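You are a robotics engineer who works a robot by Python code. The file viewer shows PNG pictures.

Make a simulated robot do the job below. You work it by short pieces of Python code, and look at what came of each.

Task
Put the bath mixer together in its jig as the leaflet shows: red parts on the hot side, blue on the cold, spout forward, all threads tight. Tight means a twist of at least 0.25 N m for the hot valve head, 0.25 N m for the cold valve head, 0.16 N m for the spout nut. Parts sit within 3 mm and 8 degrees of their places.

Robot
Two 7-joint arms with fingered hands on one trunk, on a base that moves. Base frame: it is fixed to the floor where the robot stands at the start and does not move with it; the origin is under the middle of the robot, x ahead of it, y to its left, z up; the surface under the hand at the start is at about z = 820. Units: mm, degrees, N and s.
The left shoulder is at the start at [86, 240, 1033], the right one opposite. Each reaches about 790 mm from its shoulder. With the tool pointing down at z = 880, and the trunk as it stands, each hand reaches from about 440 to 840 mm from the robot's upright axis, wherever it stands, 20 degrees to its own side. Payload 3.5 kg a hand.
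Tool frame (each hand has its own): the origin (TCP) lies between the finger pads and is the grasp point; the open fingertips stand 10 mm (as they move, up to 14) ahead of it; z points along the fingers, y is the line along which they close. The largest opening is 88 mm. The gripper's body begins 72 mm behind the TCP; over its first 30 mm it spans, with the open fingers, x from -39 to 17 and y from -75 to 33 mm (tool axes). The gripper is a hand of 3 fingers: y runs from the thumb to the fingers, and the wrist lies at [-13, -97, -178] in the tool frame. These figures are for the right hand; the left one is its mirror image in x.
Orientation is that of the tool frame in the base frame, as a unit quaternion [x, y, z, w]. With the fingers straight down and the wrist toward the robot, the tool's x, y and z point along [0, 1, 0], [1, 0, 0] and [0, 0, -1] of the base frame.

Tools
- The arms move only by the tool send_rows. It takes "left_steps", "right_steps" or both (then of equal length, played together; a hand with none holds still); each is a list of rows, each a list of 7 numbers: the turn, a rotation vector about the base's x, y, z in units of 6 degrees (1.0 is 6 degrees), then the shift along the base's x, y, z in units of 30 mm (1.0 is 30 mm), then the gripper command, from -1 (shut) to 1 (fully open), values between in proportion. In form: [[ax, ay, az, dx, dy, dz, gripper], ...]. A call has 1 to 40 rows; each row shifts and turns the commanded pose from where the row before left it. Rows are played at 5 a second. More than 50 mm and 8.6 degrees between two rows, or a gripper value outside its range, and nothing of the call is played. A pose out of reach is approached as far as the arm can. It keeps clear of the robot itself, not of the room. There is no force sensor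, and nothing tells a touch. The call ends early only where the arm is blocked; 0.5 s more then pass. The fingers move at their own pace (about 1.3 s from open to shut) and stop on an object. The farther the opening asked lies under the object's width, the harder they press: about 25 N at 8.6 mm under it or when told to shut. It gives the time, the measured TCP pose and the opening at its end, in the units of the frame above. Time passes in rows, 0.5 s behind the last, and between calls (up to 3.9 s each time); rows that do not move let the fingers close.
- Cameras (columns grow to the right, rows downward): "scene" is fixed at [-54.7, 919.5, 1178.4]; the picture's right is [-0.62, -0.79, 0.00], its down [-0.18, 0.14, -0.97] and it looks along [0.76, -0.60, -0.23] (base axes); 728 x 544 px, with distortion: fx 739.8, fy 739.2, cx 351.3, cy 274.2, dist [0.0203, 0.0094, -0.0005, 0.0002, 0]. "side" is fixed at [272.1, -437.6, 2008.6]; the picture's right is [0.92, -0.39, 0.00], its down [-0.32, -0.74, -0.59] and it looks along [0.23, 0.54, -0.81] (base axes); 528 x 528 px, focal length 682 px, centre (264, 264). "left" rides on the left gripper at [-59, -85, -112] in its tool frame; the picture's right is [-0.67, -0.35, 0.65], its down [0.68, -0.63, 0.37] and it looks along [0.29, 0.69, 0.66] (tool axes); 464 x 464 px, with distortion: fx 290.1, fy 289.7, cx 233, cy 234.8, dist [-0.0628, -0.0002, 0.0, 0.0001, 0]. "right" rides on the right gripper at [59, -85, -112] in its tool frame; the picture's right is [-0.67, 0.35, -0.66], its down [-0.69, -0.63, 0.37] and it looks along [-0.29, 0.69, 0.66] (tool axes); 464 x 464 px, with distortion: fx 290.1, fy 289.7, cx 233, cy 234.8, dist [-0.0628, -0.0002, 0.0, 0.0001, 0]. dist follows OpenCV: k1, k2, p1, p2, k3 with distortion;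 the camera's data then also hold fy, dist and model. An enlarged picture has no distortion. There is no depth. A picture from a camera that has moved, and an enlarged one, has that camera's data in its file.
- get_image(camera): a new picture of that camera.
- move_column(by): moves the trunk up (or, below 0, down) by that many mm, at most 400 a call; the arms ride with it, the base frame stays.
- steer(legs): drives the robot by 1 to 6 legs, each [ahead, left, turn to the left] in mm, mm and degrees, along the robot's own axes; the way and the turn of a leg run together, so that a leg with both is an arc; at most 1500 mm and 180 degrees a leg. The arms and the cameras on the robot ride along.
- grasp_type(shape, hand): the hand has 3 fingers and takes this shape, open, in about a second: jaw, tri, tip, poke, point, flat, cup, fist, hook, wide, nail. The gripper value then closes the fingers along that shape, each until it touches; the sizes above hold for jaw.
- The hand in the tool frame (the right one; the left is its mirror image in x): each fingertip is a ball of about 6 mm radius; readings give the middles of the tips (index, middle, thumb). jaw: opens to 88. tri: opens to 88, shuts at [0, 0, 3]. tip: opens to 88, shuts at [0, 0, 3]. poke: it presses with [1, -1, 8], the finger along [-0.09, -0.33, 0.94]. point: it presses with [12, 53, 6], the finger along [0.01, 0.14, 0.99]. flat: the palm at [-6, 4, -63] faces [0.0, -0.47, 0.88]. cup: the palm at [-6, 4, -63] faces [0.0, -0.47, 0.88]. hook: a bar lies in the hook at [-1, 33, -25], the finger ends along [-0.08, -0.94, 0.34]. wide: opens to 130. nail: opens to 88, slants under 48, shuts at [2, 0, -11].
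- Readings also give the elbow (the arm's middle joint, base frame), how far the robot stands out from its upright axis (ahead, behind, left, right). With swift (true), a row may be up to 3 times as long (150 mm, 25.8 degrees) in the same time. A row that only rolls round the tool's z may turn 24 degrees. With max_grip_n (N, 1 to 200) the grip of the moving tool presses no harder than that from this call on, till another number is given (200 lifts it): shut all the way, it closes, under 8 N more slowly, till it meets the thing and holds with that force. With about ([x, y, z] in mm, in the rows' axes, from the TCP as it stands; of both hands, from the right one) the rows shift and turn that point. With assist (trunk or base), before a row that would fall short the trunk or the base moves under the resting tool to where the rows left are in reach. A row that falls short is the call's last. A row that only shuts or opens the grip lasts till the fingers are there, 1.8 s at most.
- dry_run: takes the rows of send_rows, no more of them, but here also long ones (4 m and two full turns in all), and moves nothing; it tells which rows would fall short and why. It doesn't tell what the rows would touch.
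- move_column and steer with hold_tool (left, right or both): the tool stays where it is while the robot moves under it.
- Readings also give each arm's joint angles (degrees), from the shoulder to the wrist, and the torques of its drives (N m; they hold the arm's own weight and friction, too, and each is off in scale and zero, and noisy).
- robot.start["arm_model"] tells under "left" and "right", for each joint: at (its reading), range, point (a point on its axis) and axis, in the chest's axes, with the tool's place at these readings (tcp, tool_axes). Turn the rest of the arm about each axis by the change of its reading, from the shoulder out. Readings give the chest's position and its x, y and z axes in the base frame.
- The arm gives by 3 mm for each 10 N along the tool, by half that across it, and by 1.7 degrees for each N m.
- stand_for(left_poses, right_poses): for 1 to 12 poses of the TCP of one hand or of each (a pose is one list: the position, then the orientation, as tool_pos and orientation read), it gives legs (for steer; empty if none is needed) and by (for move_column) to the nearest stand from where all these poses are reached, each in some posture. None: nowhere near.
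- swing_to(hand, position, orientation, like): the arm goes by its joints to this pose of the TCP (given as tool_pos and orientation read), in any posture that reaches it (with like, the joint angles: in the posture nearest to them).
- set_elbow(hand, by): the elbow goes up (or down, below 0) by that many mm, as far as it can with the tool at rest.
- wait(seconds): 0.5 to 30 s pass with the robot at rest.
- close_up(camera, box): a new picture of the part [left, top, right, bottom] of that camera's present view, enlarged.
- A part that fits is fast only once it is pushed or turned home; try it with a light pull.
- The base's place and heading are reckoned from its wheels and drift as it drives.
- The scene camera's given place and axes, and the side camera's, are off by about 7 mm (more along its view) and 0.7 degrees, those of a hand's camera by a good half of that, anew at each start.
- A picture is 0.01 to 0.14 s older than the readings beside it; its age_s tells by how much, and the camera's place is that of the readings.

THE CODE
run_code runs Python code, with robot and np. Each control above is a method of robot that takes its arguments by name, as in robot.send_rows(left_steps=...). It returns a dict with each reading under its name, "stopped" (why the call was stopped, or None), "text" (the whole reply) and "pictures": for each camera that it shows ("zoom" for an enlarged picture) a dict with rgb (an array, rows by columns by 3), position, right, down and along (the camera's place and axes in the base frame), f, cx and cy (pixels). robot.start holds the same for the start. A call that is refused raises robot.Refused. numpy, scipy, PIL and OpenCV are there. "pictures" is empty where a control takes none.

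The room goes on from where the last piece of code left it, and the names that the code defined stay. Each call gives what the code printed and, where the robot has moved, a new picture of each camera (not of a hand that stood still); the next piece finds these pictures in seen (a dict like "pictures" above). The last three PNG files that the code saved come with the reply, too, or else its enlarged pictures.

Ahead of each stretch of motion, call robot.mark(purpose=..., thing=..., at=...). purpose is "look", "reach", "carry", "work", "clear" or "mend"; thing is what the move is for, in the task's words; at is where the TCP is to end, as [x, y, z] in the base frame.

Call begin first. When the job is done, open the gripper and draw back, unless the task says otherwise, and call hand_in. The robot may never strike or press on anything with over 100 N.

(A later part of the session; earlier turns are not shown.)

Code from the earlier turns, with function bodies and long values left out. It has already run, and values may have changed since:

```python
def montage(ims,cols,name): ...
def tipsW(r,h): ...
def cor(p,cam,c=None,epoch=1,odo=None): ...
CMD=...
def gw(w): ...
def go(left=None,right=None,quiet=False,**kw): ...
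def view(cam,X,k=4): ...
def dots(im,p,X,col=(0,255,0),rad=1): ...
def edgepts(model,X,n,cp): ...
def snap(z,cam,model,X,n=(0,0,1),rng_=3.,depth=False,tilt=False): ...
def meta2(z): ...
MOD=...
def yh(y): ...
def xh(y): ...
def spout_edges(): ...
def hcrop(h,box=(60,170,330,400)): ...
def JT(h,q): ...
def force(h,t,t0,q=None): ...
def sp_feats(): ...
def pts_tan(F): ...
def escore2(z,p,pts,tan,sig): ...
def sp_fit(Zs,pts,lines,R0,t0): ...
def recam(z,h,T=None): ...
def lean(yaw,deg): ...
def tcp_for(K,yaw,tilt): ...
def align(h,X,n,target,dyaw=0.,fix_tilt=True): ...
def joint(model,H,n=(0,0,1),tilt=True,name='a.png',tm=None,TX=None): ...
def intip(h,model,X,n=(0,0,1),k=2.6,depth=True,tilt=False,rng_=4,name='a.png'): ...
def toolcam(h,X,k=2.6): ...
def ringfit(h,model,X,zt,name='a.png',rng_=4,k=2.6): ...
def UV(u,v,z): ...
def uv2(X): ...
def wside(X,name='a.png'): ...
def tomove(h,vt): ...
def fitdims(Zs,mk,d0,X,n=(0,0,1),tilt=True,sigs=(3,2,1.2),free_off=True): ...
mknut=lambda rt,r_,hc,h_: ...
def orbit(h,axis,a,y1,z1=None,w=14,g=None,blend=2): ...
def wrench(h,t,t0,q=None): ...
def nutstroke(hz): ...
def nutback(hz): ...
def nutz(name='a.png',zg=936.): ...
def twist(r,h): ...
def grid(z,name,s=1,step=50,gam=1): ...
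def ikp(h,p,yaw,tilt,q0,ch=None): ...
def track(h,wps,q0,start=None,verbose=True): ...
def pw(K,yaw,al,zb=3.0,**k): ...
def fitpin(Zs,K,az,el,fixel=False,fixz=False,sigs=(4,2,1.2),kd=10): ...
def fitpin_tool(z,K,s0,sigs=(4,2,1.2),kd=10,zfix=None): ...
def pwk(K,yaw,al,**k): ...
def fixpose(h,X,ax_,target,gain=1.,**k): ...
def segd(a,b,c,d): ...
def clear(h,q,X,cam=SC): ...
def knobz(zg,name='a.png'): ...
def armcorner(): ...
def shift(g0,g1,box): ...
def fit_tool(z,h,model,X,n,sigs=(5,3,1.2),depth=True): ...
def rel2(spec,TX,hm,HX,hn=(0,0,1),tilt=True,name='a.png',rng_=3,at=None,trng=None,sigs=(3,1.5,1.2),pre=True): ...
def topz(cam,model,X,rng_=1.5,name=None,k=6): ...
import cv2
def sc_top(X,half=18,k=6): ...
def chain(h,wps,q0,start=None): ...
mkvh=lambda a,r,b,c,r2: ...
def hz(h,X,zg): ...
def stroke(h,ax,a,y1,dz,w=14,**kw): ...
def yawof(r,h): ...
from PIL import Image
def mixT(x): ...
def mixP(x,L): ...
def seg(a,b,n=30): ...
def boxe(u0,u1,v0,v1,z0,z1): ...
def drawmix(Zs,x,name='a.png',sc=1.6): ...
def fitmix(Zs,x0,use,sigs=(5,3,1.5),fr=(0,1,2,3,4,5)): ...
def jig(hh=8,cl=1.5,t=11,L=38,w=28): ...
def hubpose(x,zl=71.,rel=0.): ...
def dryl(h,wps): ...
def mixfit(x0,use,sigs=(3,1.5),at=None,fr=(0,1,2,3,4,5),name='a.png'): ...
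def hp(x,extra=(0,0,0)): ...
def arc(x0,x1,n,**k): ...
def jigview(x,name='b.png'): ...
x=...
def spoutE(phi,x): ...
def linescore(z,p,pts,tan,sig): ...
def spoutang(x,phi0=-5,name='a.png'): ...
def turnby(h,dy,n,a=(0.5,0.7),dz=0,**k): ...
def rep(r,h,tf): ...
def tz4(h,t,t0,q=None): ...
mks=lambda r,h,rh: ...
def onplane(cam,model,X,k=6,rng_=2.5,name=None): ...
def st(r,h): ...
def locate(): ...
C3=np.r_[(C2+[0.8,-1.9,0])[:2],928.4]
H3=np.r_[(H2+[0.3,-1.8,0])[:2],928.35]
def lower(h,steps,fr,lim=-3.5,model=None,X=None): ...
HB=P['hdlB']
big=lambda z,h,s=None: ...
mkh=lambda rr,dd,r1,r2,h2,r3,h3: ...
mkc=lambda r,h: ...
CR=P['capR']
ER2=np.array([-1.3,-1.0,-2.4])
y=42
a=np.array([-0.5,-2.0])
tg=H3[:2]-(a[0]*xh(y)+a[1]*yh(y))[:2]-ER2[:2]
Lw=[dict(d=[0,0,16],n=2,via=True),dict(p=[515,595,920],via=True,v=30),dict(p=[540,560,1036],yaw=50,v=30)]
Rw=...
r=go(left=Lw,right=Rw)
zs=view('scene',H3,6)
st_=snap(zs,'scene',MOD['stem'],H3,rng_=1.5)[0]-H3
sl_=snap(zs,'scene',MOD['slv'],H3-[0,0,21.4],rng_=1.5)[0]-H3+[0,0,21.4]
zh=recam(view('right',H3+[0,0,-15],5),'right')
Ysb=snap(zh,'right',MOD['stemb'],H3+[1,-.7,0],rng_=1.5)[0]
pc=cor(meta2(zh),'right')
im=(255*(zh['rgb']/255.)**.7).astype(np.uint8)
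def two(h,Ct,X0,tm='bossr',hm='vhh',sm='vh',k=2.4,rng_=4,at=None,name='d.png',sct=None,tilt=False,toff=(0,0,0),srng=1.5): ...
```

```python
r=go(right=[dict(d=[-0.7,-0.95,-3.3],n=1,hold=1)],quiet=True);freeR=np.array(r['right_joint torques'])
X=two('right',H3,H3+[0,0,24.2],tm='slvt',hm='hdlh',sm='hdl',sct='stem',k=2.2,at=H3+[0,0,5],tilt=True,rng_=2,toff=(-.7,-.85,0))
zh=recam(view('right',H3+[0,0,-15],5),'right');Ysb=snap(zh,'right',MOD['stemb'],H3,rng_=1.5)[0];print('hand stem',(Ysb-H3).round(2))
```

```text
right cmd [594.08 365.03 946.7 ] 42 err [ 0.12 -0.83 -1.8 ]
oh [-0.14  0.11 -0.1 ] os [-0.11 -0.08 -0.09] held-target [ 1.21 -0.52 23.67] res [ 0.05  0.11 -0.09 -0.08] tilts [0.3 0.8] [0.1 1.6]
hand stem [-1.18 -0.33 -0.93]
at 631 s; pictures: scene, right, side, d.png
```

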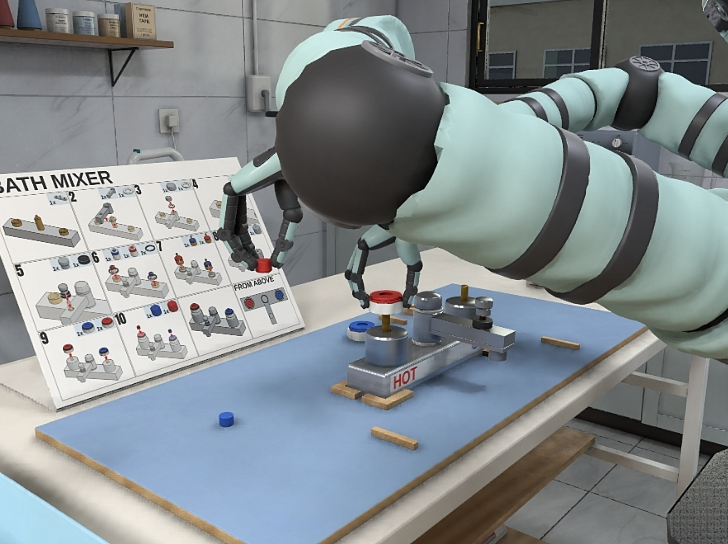

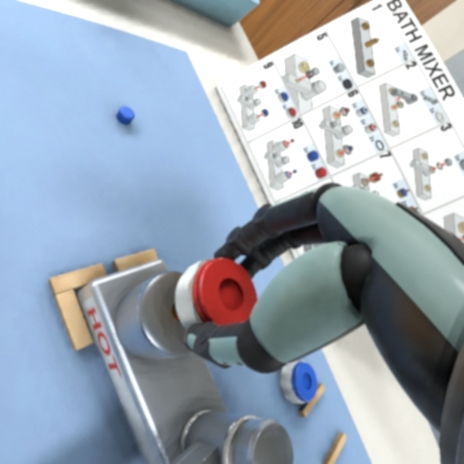

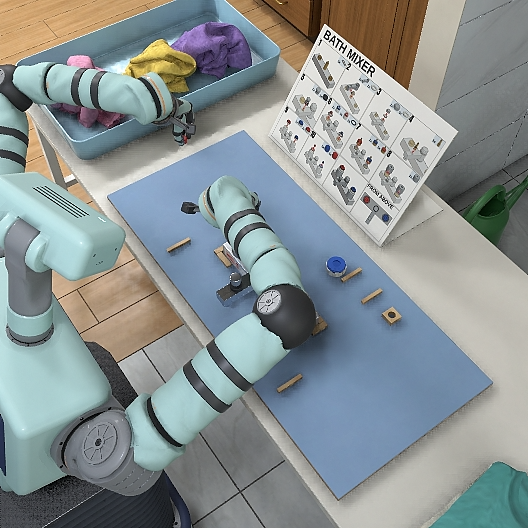

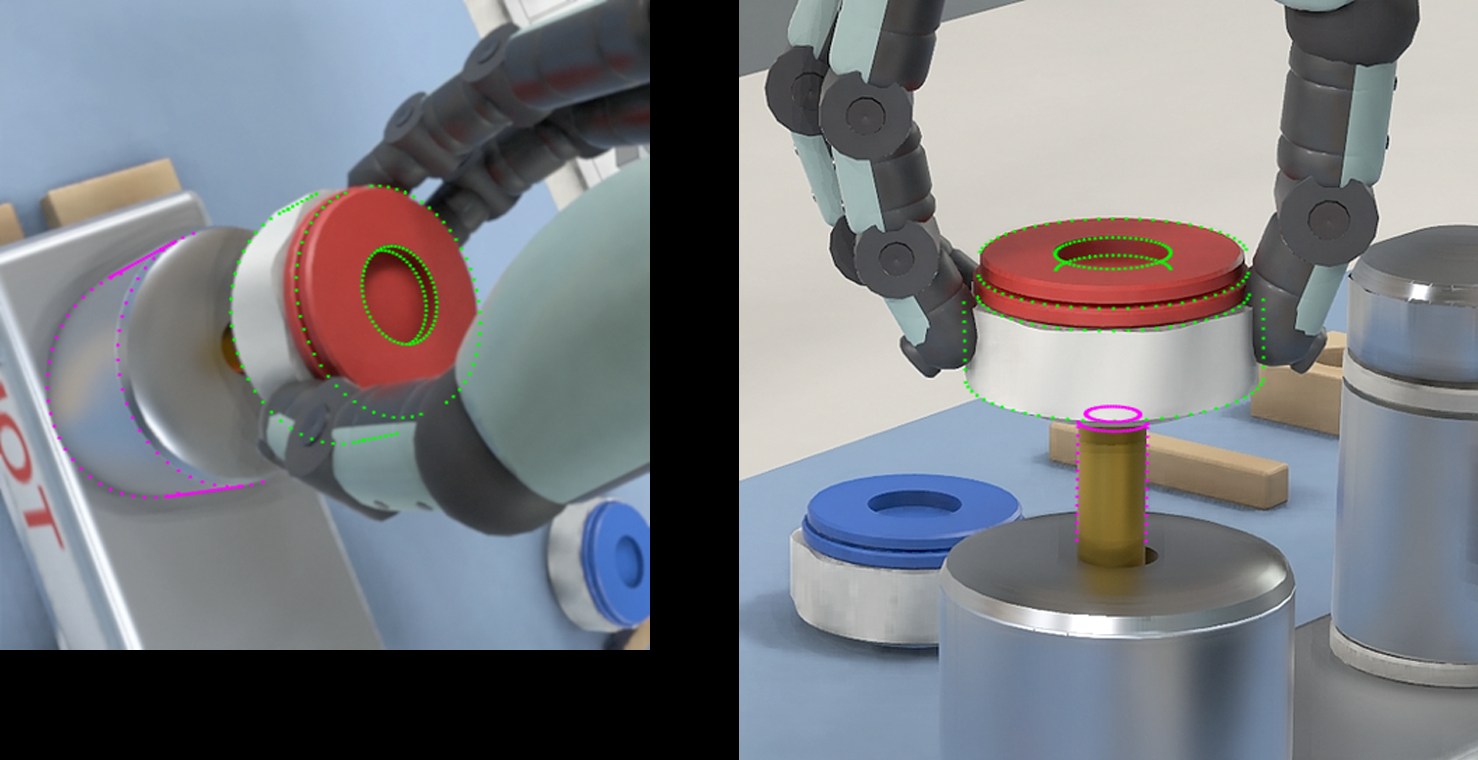

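```python
r=go(right=[dict(d=[-0.6,0.45,-0.5],n=1)],quiet=True)
r=lower('right',[-4,-4],freeR,lim=-2.5)
zt=topz('scene',MOD['hdl'],np.r_[H3[:2],CMD['right']['p'][2]-946.7+952.1],rng_=3,name='a.png');print(zt,CMD['right']['p'][2]-946.7+952.1)
```

```text
right cmd [593.48 365.48 946.2 ] 42 err [-0.48 -1.58 -2.3 ]
    right cmd [593.48 365.48 942.2 ] 42 err [-0.48 -1.08 -3.1 ]
   F [-0.4 -0.8 -0.1]
    right cmd [593.48 365.48 938.2 ] 42 err [-0.68 -0.18 -1.8 ]
   F [-0.1 -0.  -2.5]
944.09 943.6
at 634 s; pictures: scene, right, side, a.png
```

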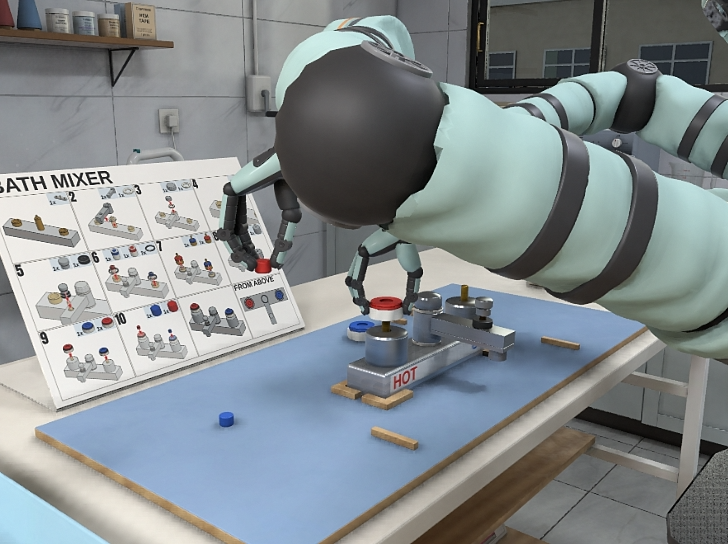

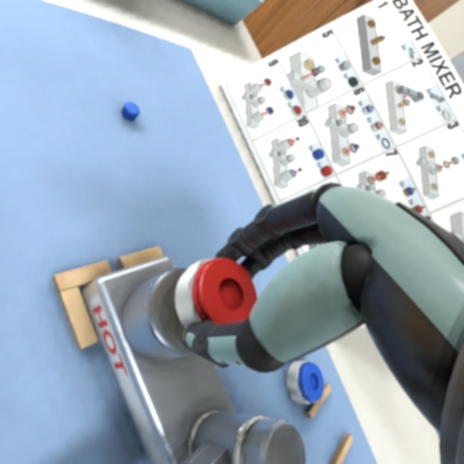

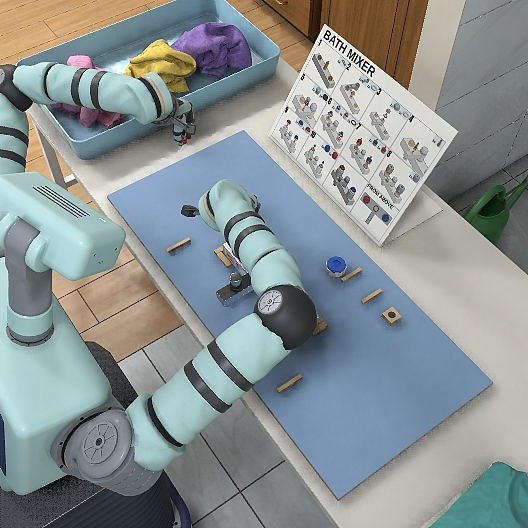

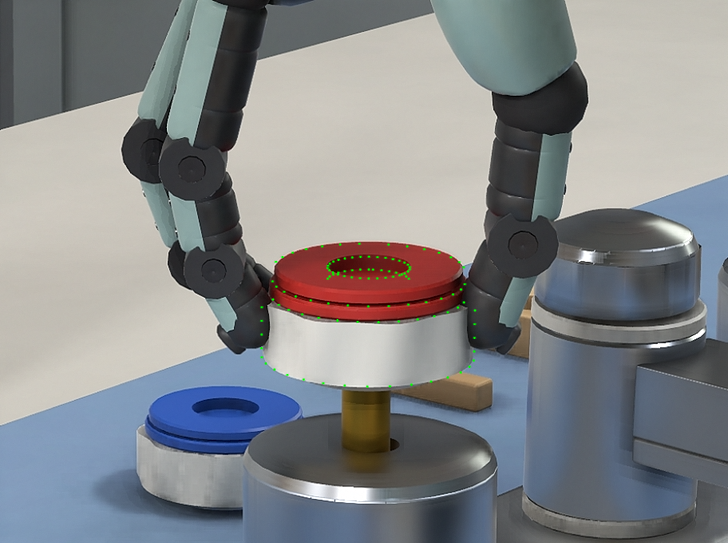

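```python
robot.mark(purpose='work',thing='red handle',at=[593,365,925])
for i in range(3):
    r=go(right=[dict(d=[0,0,-3],n=2)],quiet=True,max_grip_n=20);F=force('right',r['right_joint torques'],freeR)
    zt=topz('scene',MOD['hdl'],np.r_[H3[:2],zt-1.5],rng_=3,name='a.png');print('   F',F.round(1),zt,r['right_width'],r['right_fingertips'])
    if F[2]<-10 or np.linalg.norm(F[:2])>6: break
```

```text
right cmd [593.48 365.48 935.2 ] 42 err [-2.18 -1.18 -0.5 ]
   F [ 0.5 -1.  -3.8] 942.79 31.7 [[7.0, 21.6, 2.4], [-8.0, 22.5, 2.7], [0.2, -23.3, 3.4]]
    right cmd [593.48 365.48 932.2 ] 42 err [-1.08  0.02 -1.1 ]
   F [ 0.5 -2.4 -2.9] 938.78 31.3 [[7.0, 21.6, 2.4], [-8.1, 22.8, 2.6], [0.2, -23.3, 3.4]]
    right cmd [593.48 365.48 929.2 ] 42 err [-1.78 -1.28 -0.9 ]
   F [-0.6 -1.1 -3.1] 936.21 31.3 [[7.0, 21.6, 2.4], [-8.1, 22.8, 2.6], [0.2, -23.3, 3.4]]
at 636 s; pictures: scene, right, side, a.png
```

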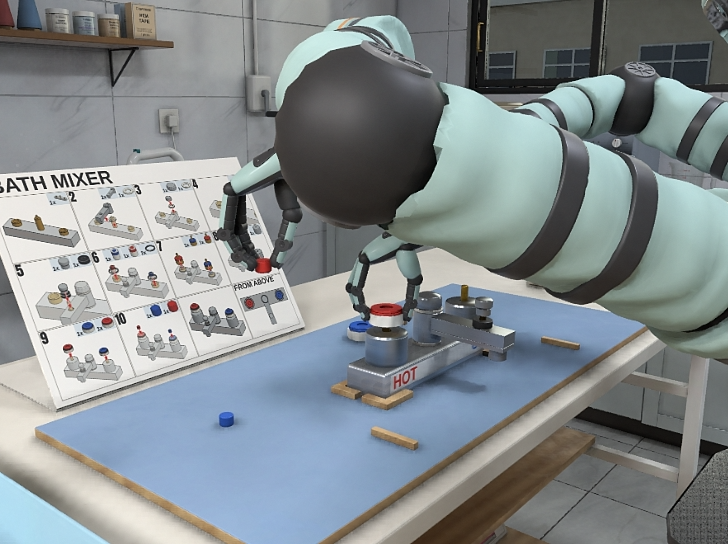

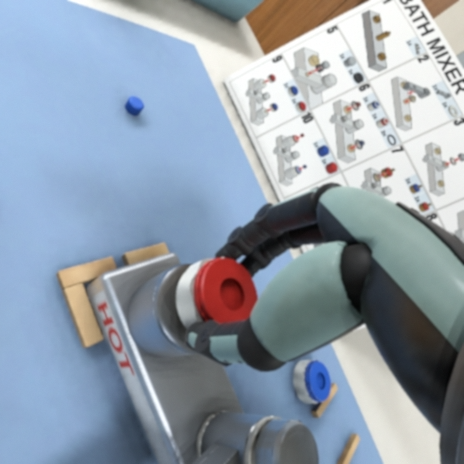

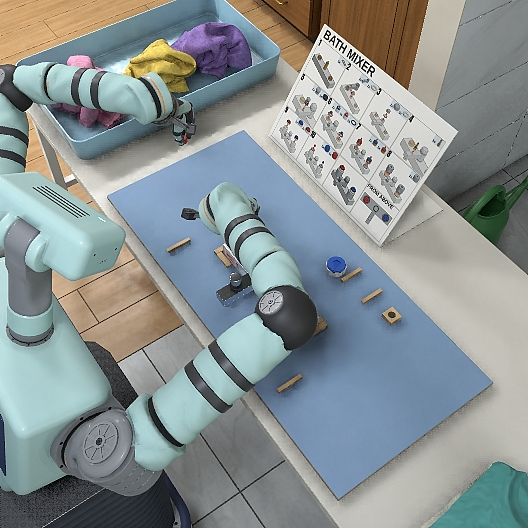

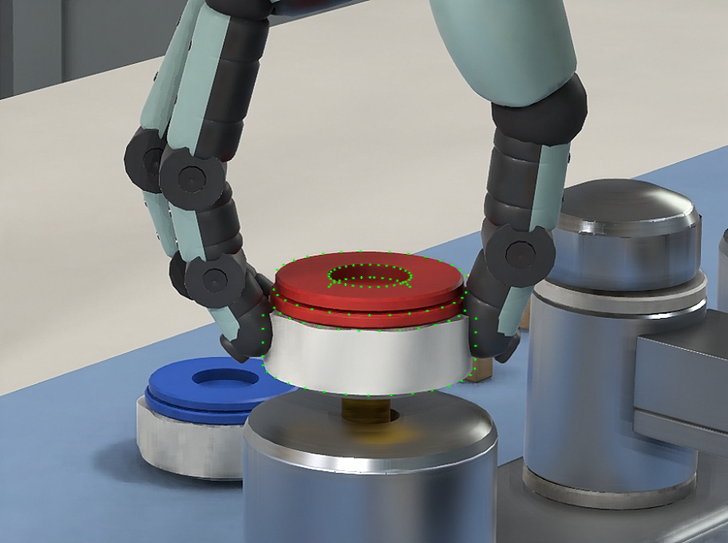

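```python
for i in range(3):
    r=go(right=[dict(d=[0,0,-3],n=2)],quiet=True);F=force('right',r['right_joint torques'],freeR)
    zt=topz('scene',MOD['hdl'],np.r_[H3[:2],zt-1.],rng_=3,name='a.png');print('   F',F.round(1),zt,r['right_width'],r['right_fingertips'])
    if F[2]<-10 or np.linalg.norm(F[:2])>6: break
```

```text
right cmd [593.48 365.48 926.2 ] 42 err [-1.58 -0.48  0.9 ]
   F [-2.1 -2.1 -6.3] 934.77 31.3 [[7.0, 21.6, 2.4], [-8.1, 22.8, 2.6], [0.2, -23.3, 3.4]]
    right cmd [593.48 365.48 923.2 ] 42 err [-1.58 -0.88  3.6 ]
   F [ -1.5  -3.5 -12.5] 934.54 31.6 [[7.0, 21.6, 2.4], [-8.1, 22.8, 2.6], [-0.2, -24.1, 1.6]]
at 637 s; pictures: scene, side, a.png
```

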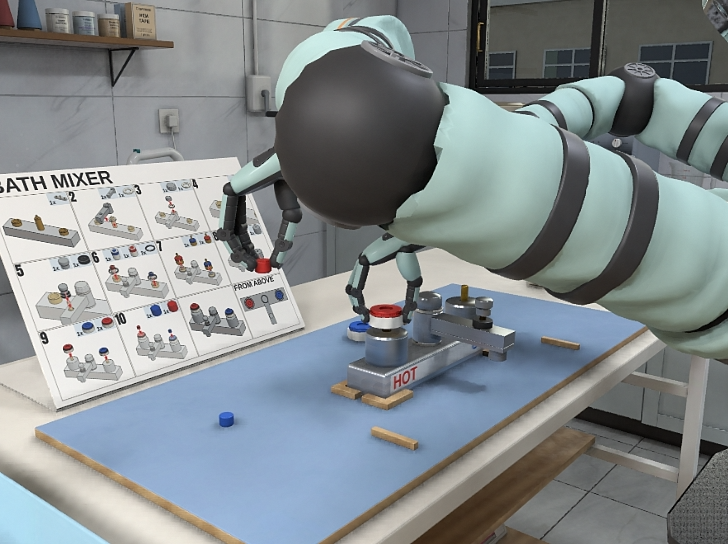

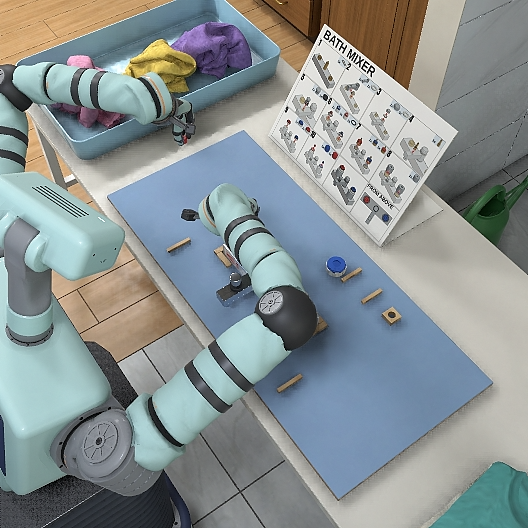

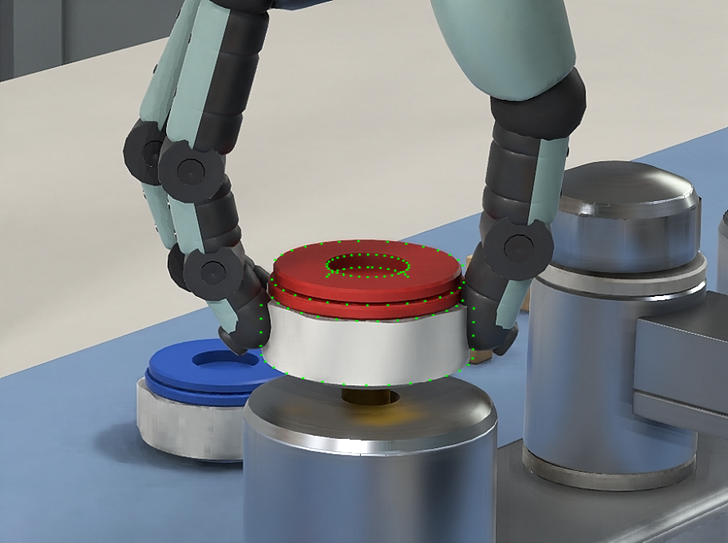

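```python
r=go(right=[dict(d=[0,0,8],n=3,hold=1)],quiet=True);F=force('right',r['right_joint torques'],freeR);print(F.round(1),topz('scene',MOD['hdl'],np.r_[H3[:2],934.7],rng_=3,name='a.png'))
if F[2]<4.3:
    r=go(right=[dict(d=[0,0,1.3],n=1,hold=1)],quiet=True);F=force('right',r['right_joint torques'],freeR);print(F.round(1),topz('scene',MOD['hdl'],np.r_[H3[:2],934.7],rng_=3,name='a.png'))
```

```text
right cmd [593.48 365.48 931.2 ] 42 err [-1.08 -1.18 -3.9 ]
[-0.9 -6.8  4.6] 934.57
at 638 s; pictures: scene, side, a.png
```

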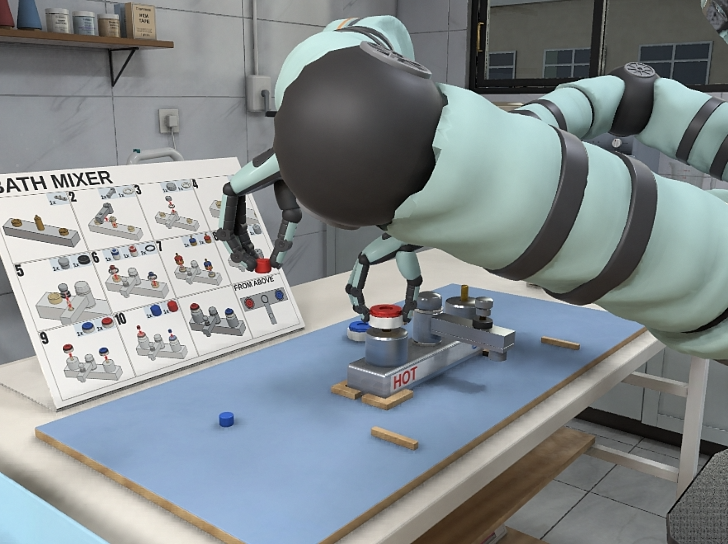

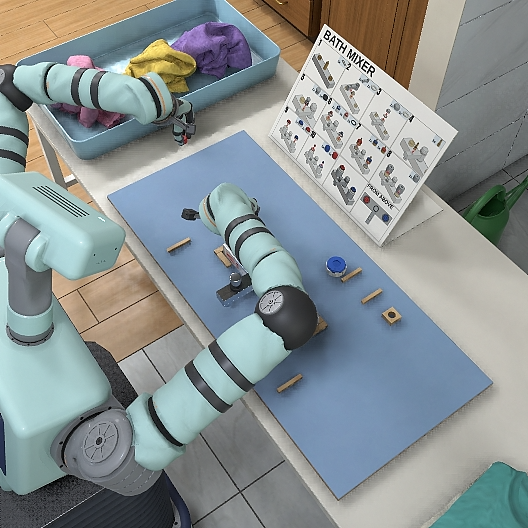

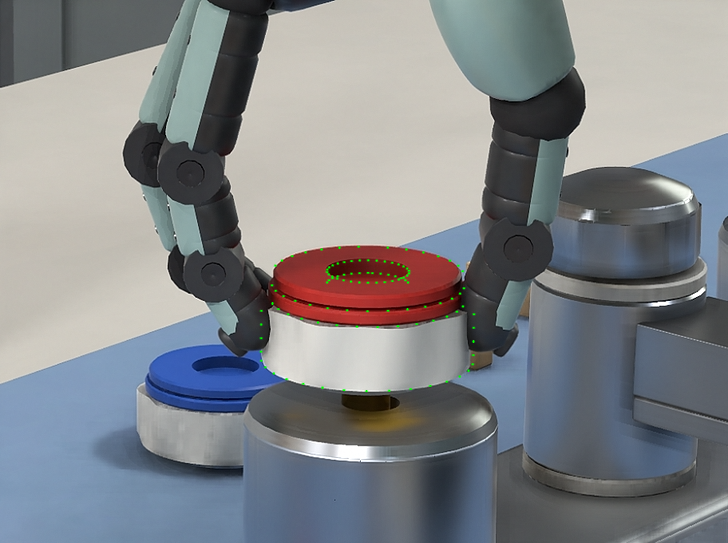

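```python
robot.mark(purpose='clear',thing='red handle',at=[594,365,960])
r=go(right=[dict(d=[0,0.7,-2],n=1),dict(g=gw(56),gnow=True,n=1,hold=1)],quiet=True);print(r['right_width'],topz('scene',MOD['hdl'],np.r_[H3[:2],934.7],rng_=3))
if r['right_width']>48:
    robot.mark(purpose='reach',thing='blue handle',at=[759,264,847])
    y=14;a=np.array([-0.3,0.]);tb=HB[:2]-(a[0]*xh(y)+a[1]*yh(y))[:2]-ER2[:2]
    Rw=[dict(d=[0,0,30],n=2,via=True),dict(p=[640,350,968],yaw=36,via=True),dict(p=[750,272,935],yaw=17,via=True,g=gw(62)),dict(p=[*tb,905],yaw=y,via=True),dict(p=[*tb,878],v=20)]
    dryl('right',Rw+[dict(p=[*tb,849])])
    Lw=[dict(n=1,hold=4),dict(p=[560,492,1022],yaw=52,v=20)]
    r=go(right=Rw,left=Lw)
    print(intip('right',MOD['hdl'],HB))
    print([uv2(t) for t in tipsW(r,'right')],uv2(HB))
```

```text
right cmd [593.48 366.18 929.2 ] 42 err [-1.48 -1.88 -1.8 ]
56.3 934.56
12 every row is in reach
t 642.1 stopped None
left [562.9, 492.9, 1016.0] yaw 51.8 tilt [-0.07 -0.22] w 9.0 tri tips [[-7.7, 9.6, 2.5], [8.3, 9.6, 2.9], [0.5, -11.8, 2.7]]
   q [121.8, 72.0, -80.8, 111.8, 123.3, -126.3, 146.6] tq [12.0, 1.64, 3.97, -2.81, -0.53, -0.17, 0.0] elb [299.3, 638.7, 1174.6]
right [759.5, 263.5, 877.0] yaw 14.1 tilt [-0.13  0.39] w 62.2 tri tips [[7.1, 36.7, 3.1], [-7.2, 37.2, 3.7], [0.2, -38.4, 3.0]]
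   q [119.2, 38.3, -102.9, 74.1, -118.8, 62.4, -127.7] tq [16.6, 3.25, 5.18, -1.37, -0.24, -0.36, 0.19] elb [526.4, -16.4, 1135.1]
    left cmd [ 560.  492. 1022.] 52 err [ 2.9  0.9 -6. ]
    right cmd [759.92 264.94 878.  ] 14 err [-0.42 -1.44 -1.  ]
(array([ 0.28, -0.46, 23.17]), array([ 0.01, -0.  , -1.  ]), array([-0.36,  0.48,  0.8 ]))
[array([180.5, -35. , 873.9]), array([181.5, -49.3, 873.2]), array([105.7, -44.5, 874. ])] [143.3 -43.1 855.6]
at 642 s; pictures: scene, right, left, side, a.png
```

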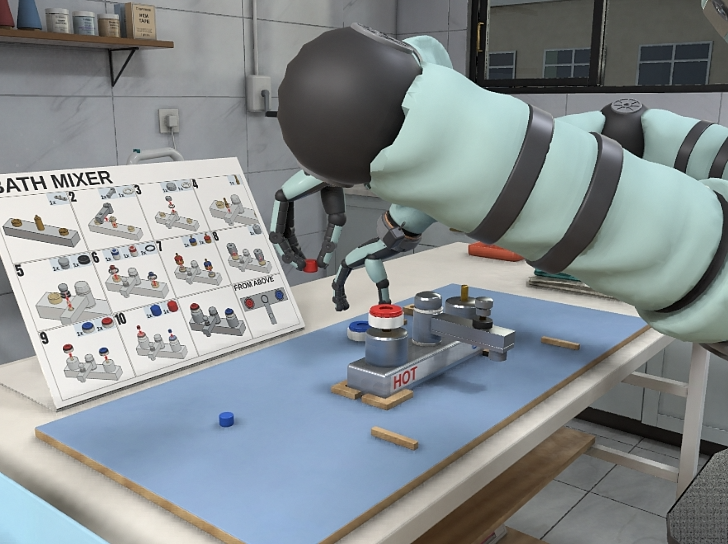

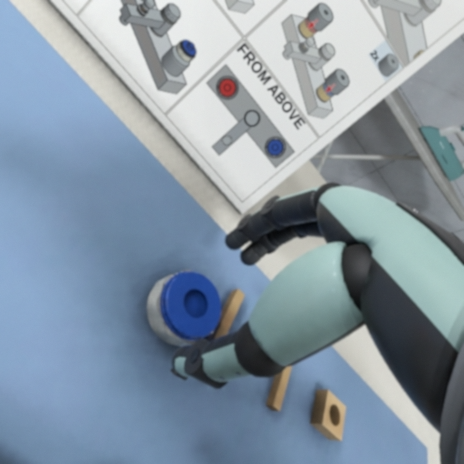

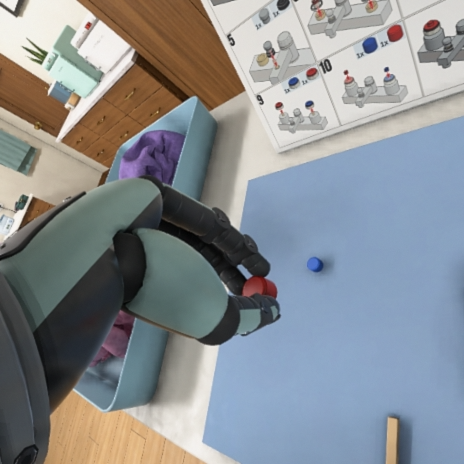

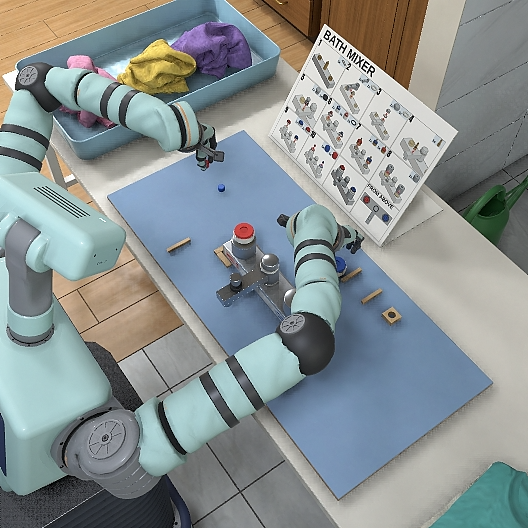

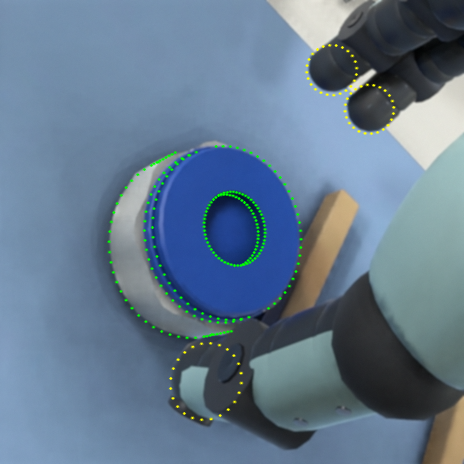

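```python
zs=view('scene',C3,6);st_=snap(zs,'scene',MOD['stem'],C3,rng_=1.5)[0]-C3;sl_=snap(zs,'scene',MOD['slv'],C3-[0,0,21.4],rng_=1.5)[0]-C3+[0,0,21.4];print('scene stem',st_.round(2),'sleeve',sl_.round(2))
r=go(right=[dict(d=tomove('right',[0.7,-1.2,0])+[0,0,-30.5],n=2,g=gw(54)),dict(g=-1,gnow=True,n=1,hold=3)],quiet=True,max_grip_n=12);print(r['right_width'],r['right_fingertips'])
t_,n_,v_=intip('right',MOD['hdlh'],HB,tilt=True,name='b.png');print(t_,n_)
if 30<r['right_width']<40:
    robot.mark(purpose='carry',thing='blue handle',at=[630,187,930])
    y=42;tg=C3[:2]-(t_[0]*xh(y)+t_[1]*yh(y))[:2]-np.array([-1.2,-0.8])
    Rw=[dict(d=[0,0,35],n=2,via=True),dict(p=[715,238,955],yaw=24,via=True),dict(p=[tg[0]+10,tg[1]+6,970],yaw=y,via=True),dict(p=[*tg,949.5],n=2)]
    r=go(right=Rw);freeR=np.array(r['right_joint torques'])
    X=two('right',C3,C3+[0,0,27.5],tm='slvt',hm='hdlh',sm='hdl',sct='stem',k=2.2,at=C3+[0,0,5],tilt=True,rng_=3)
    zh=recam(view('right',C3+[0,0,-15],5),'right');Ysb=snap(zh,'right',MOD['stemb'],C3,rng_=1.5)[0];print('hand stem',(Ysb-C3).round(2))
    pc=cor(meta2(zh),'right');im=(255*(zh['rgb']/255.)**.7).astype(np.uint8);dots(im,pc,edgepts(MOD['stemb'],Ysb,(0,0,1),pc['position'])[0],rad=.6);Image.fromarray(im).resize((900,900),Image.BICUBIC).save('a.png')
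```

```text
scene stem [ 0.02 -0.    0.04] sleeve [ 0.37  0.38 -0.1 ]
    right cmd [758.59 265.33 847.5 ] 14 err [-1.19 -2.23 -1.7 ]
33.6 [[7.1, 21.6, 3.2], [-7.4, 22.5, 3.0], [0.0, -24.9, 3.2]]
[ 0.47 -0.22 -7.51] [ 0.   -0.03 -1.  ]
t 648.0 stopped None
right [631.5, 185.9, 947.2] yaw 41.9 tilt [-0.01  0.26] w 32.8 tri tips [[7.1, 21.6, 3.2], [-7.4, 22.5, 3.0], [0.0, -24.9, 3.2]]
   q [126.0, 68.1, -98.0, 114.4, -112.4, 57.5, -144.8] tq [12.53, 0.47, 5.76, -1.59, -0.18, -0.4, 0.22] elb [481.8, -157.6, 1181.3]
    right cmd [631.55 187.67 949.5 ] 42 err [-0.05 -1.77 -2.3 ]
oh [0.72 1.78 0.7 ] os [-0.05 -0.09  0.13] held-target [-0.26 -2.11 27.35] res [-0.31 -0.96  0.73  0.69] tilts [-0.4 -0.9] [-0.7  0. ]
hand stem [-1.42  1.26 -0.97]
at 648 s; pictures: scene, right, side, b.png, d.png, a.png
```

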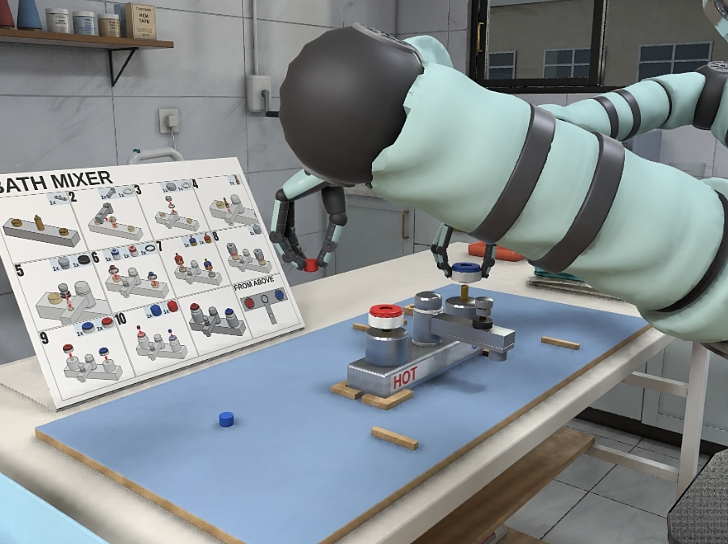

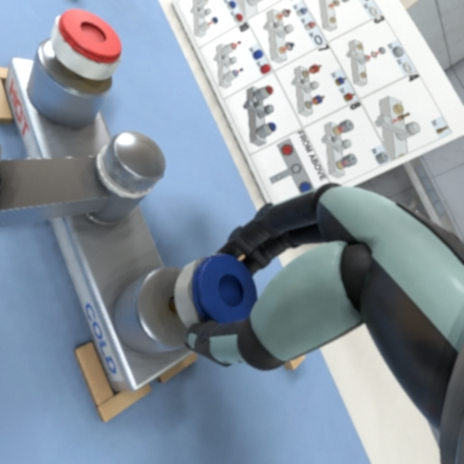

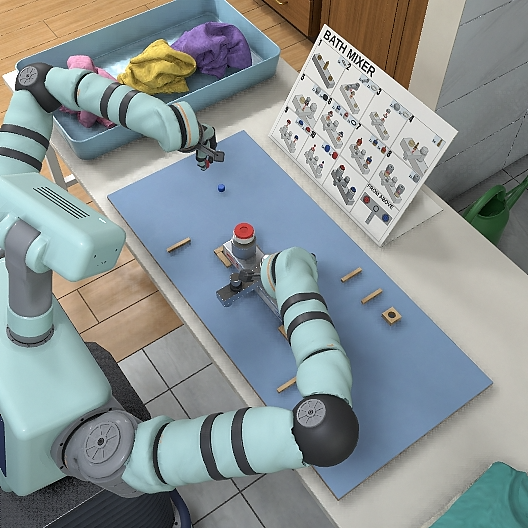

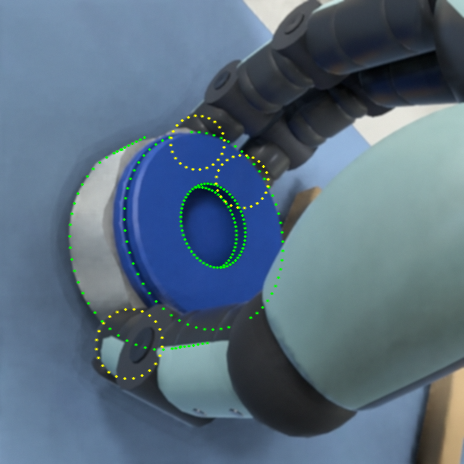

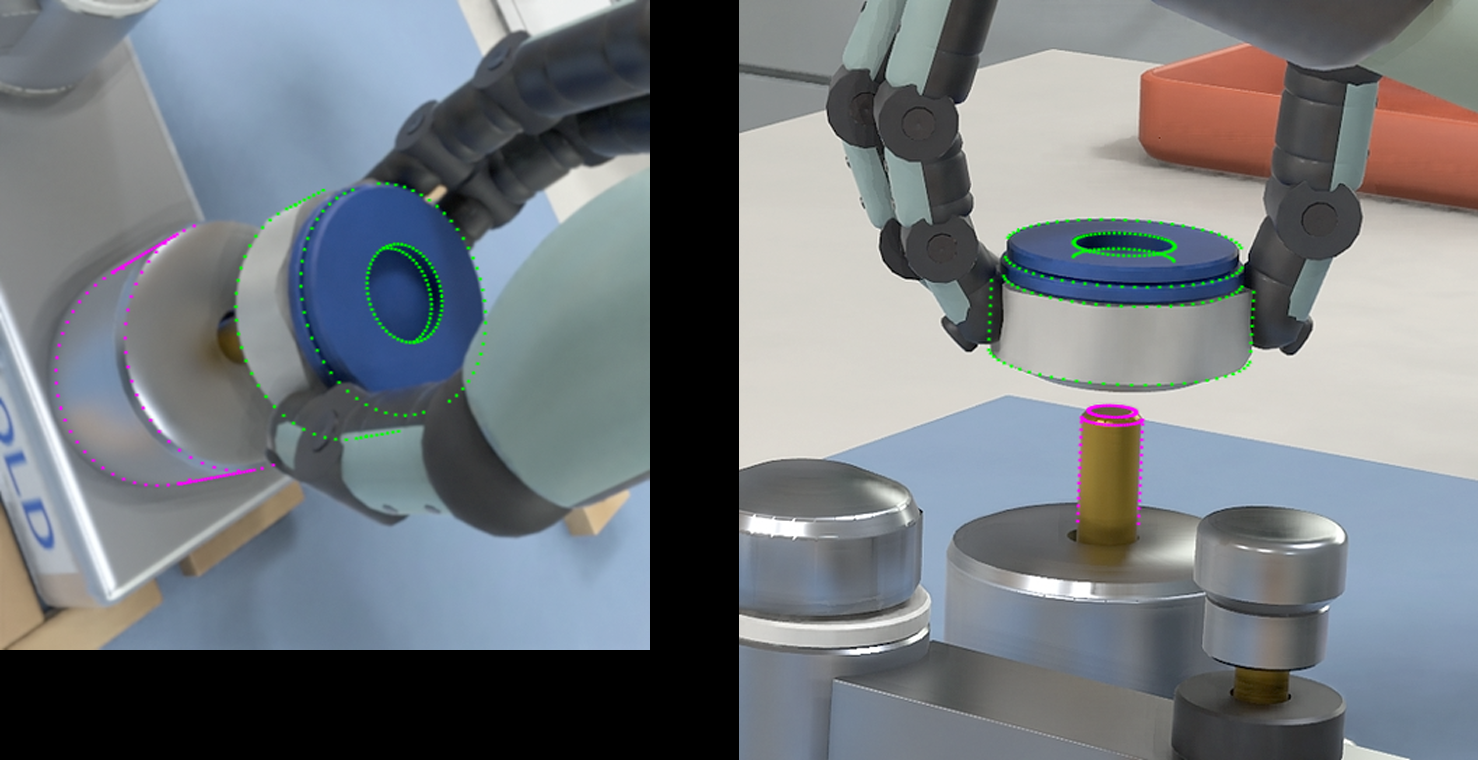

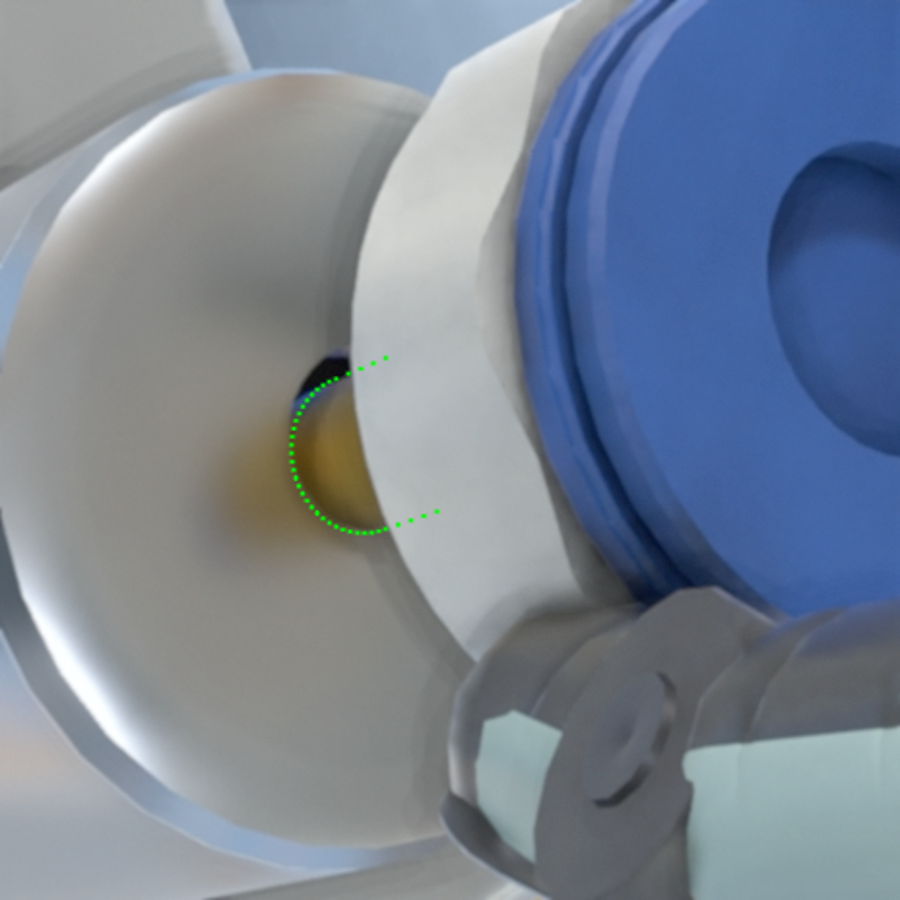

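```python
X=two('right',C3,C3+[-0.3,-2,27.4],tm='slvt',hm='hdlh',sm='hdl',sct='stem',k=2.2,at=C3+[0,0,5],tilt=True,rng_=2,toff=(0.1,0.85,0))
e=X-C3
r=go(right=[dict(d=[-0.6*e[0],-0.7*e[1],-3.3],n=1,hold=1)],quiet=True);freeR=np.array(r['right_joint torques'])
X=two('right',C3,C3+[0,0,24.1],tm='slvt',hm='hdlh',sm='hdl',sct='stem',k=2.2,at=C3+[0,0,5],tilt=True,rng_=2,toff=(0.1,0.85,0))
```

```text
oh [0.66 0.94 0.59] os [-0.07 -0.11  0.13] held-target [-0.71 -1.36 27.72] res [-0.25 -0.72  0.57  0.52] tilts [-0.4  0.3] [-0.7  0.1]
    right cmd [631.97 188.62 946.2 ] 42 err [-0.07 -1.52 -3.5 ]
oh [0.76 1.11 0.68] os [-0.15  0.03 -0.49] held-target [-0.42  0.25 24.04] res [-0.28 -0.84  0.65  0.6 ] tilts [-0.2 -0. ] [-0.6  0.1]
at 649 s; pictures: scene, right, side, d.png
```

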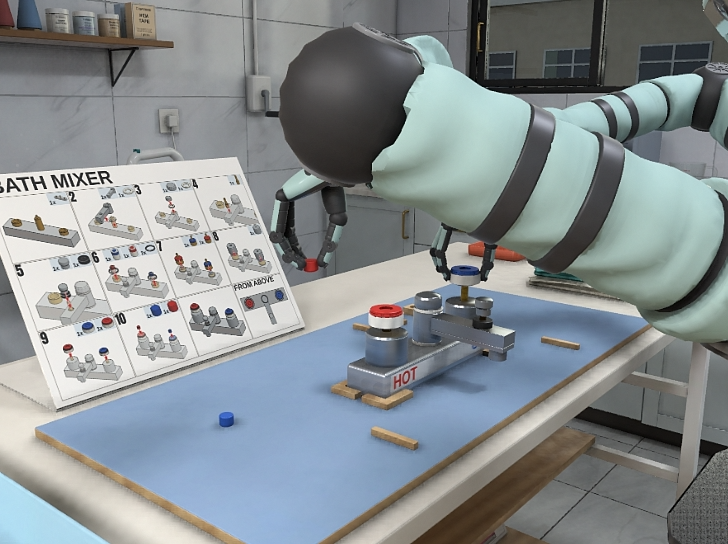

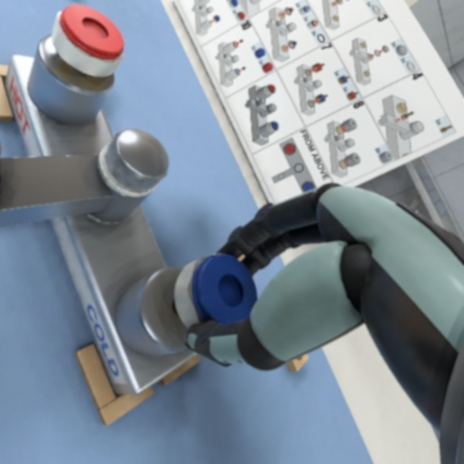

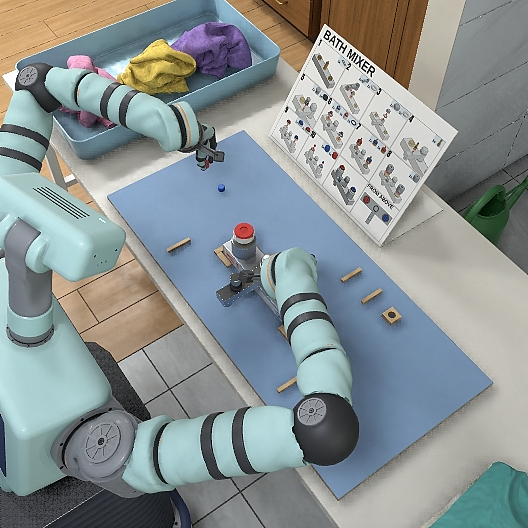

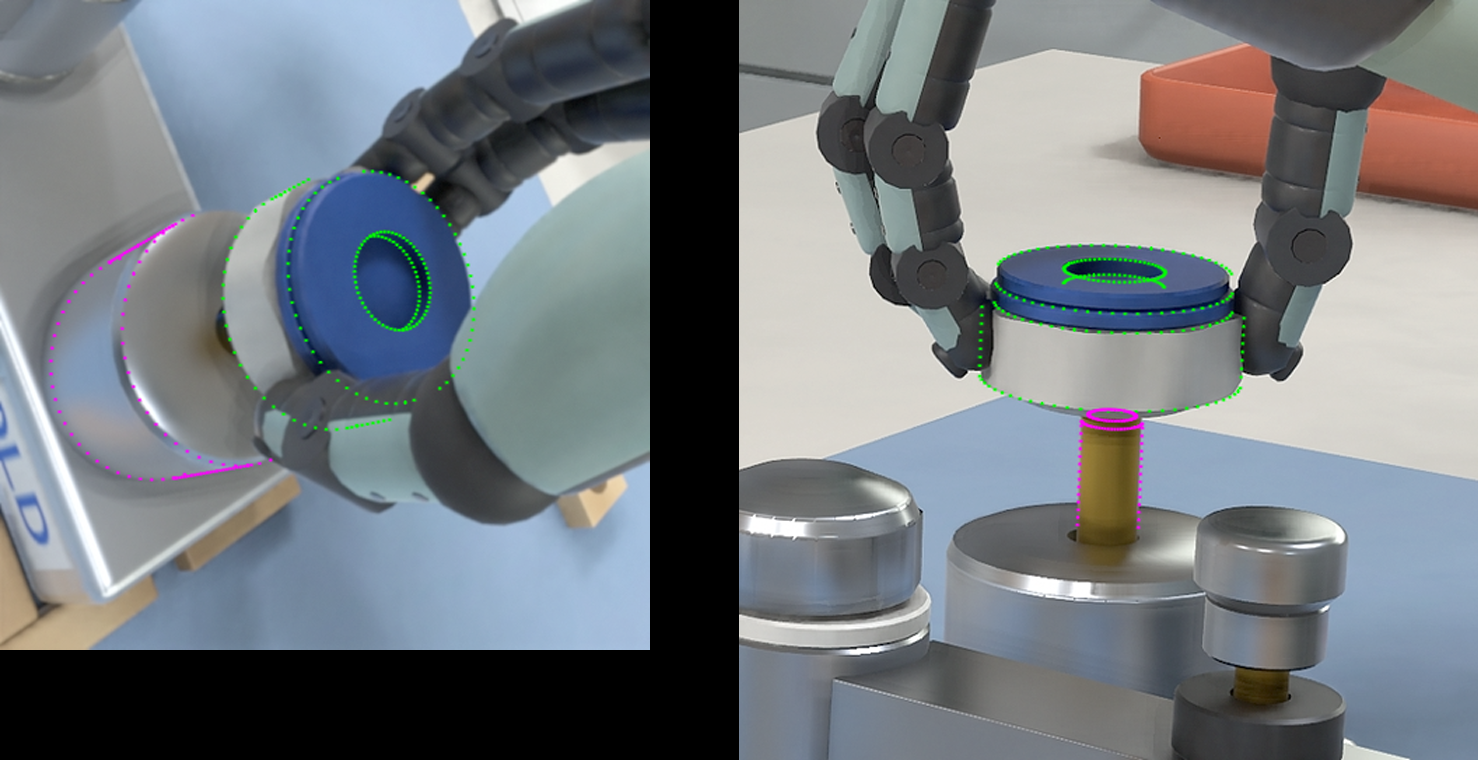

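```python
z0=CMD['right']['p'][2]
r=lower('right',[-4.7],freeR,lim=-2.5);F=force('right',r['right_joint torques'],freeR)
zt=topz('scene',MOD['hdl'],np.r_[C3[:2],948.5],rng_=3,name='a.png');print(zt)
if F[2]>-2.5:
    robot.mark(purpose='work',thing='blue handle',at=[631,187,925])
    r=go(right=[dict(d=[0,0,-13],n=5)],quiet=True,max_grip_n=20);F=force('right',r['right_joint torques'],freeR)
    zt=topz('scene',MOD['hdl'],np.r_[C3[:2],936.5],rng_=3,name='a.png');print('   F',F.round(1),zt,r['right_width'],r['right_fingertips'])
```

```text
right cmd [631.97 188.62 941.5 ] 42 err [-1.07 -1.92 -3.6 ]
   F [ 0.6  1.2 -1.7]
948.78
    right cmd [631.97 188.62 928.5 ] 42 err [-1.47 -1.42 -0.4 ]
   F [ 0.9  1.1 -2.6] 935.58 29.6 [[7.0, 21.7, 3.1], [-7.9, 21.2, 3.2], [0.5, -23.4, 1.9]]
at 651 s; pictures: scene, right, side, a.png
```

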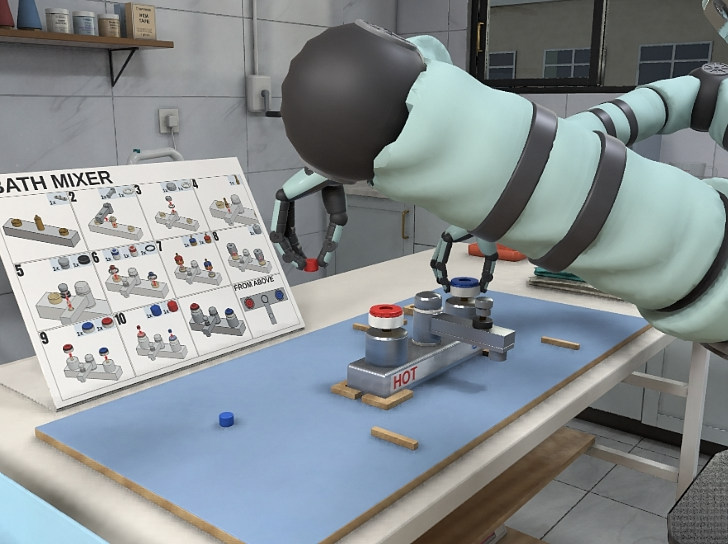

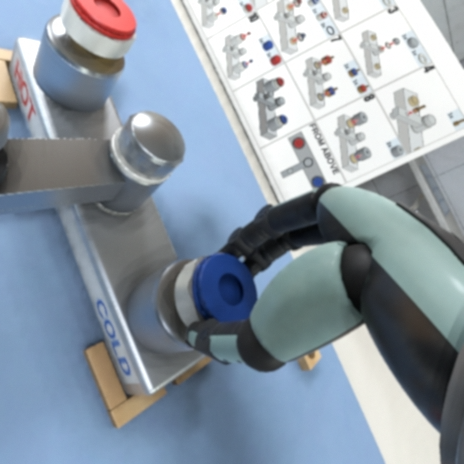

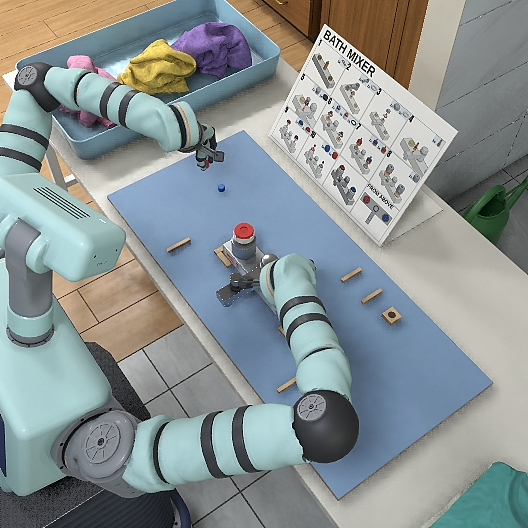

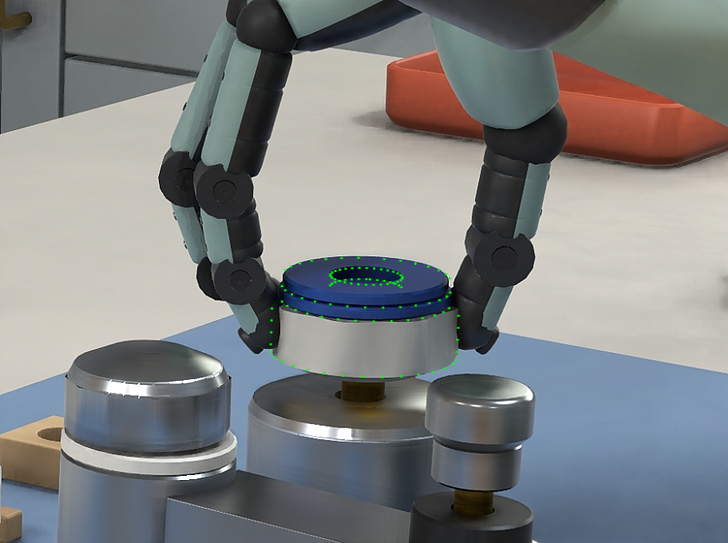

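```python
import inspect
robot.mark(purpose='work',thing='blue handle',at=[632,188.6,923])
r=lower('right',[-3,-2.5],freeR,lim=-11)
print(r['right_tool_pos'],r.get('right_opening'),[k for k in r if 'right' in k])
print(topz('scene',MOD['hdl'],np.array([C3[0],C3[1],934.8]),name='a.png'))
```

```text
right cmd [631.97 188.62 925.5 ] 42 err [-3.07 -1.12 -0.3 ]
   F [ 0.8  1.7 -8.2]
    right cmd [631.97 188.62 923.  ] 42 err [-3.07 -0.92  1.9 ]
   F [ -0.5   1.9 -10. ]
[628.9, 187.7, 924.9] None ['right_tool_pos', 'right_orientation', 'right_width', 'right_shape', 'right_fingertips', 'right_joint angles', 'right_joint torques', 'right_elbow', "right joints allow a turn about the tool's z of"]
934.53
at 652 s; pictures: scene, side, a.png
```

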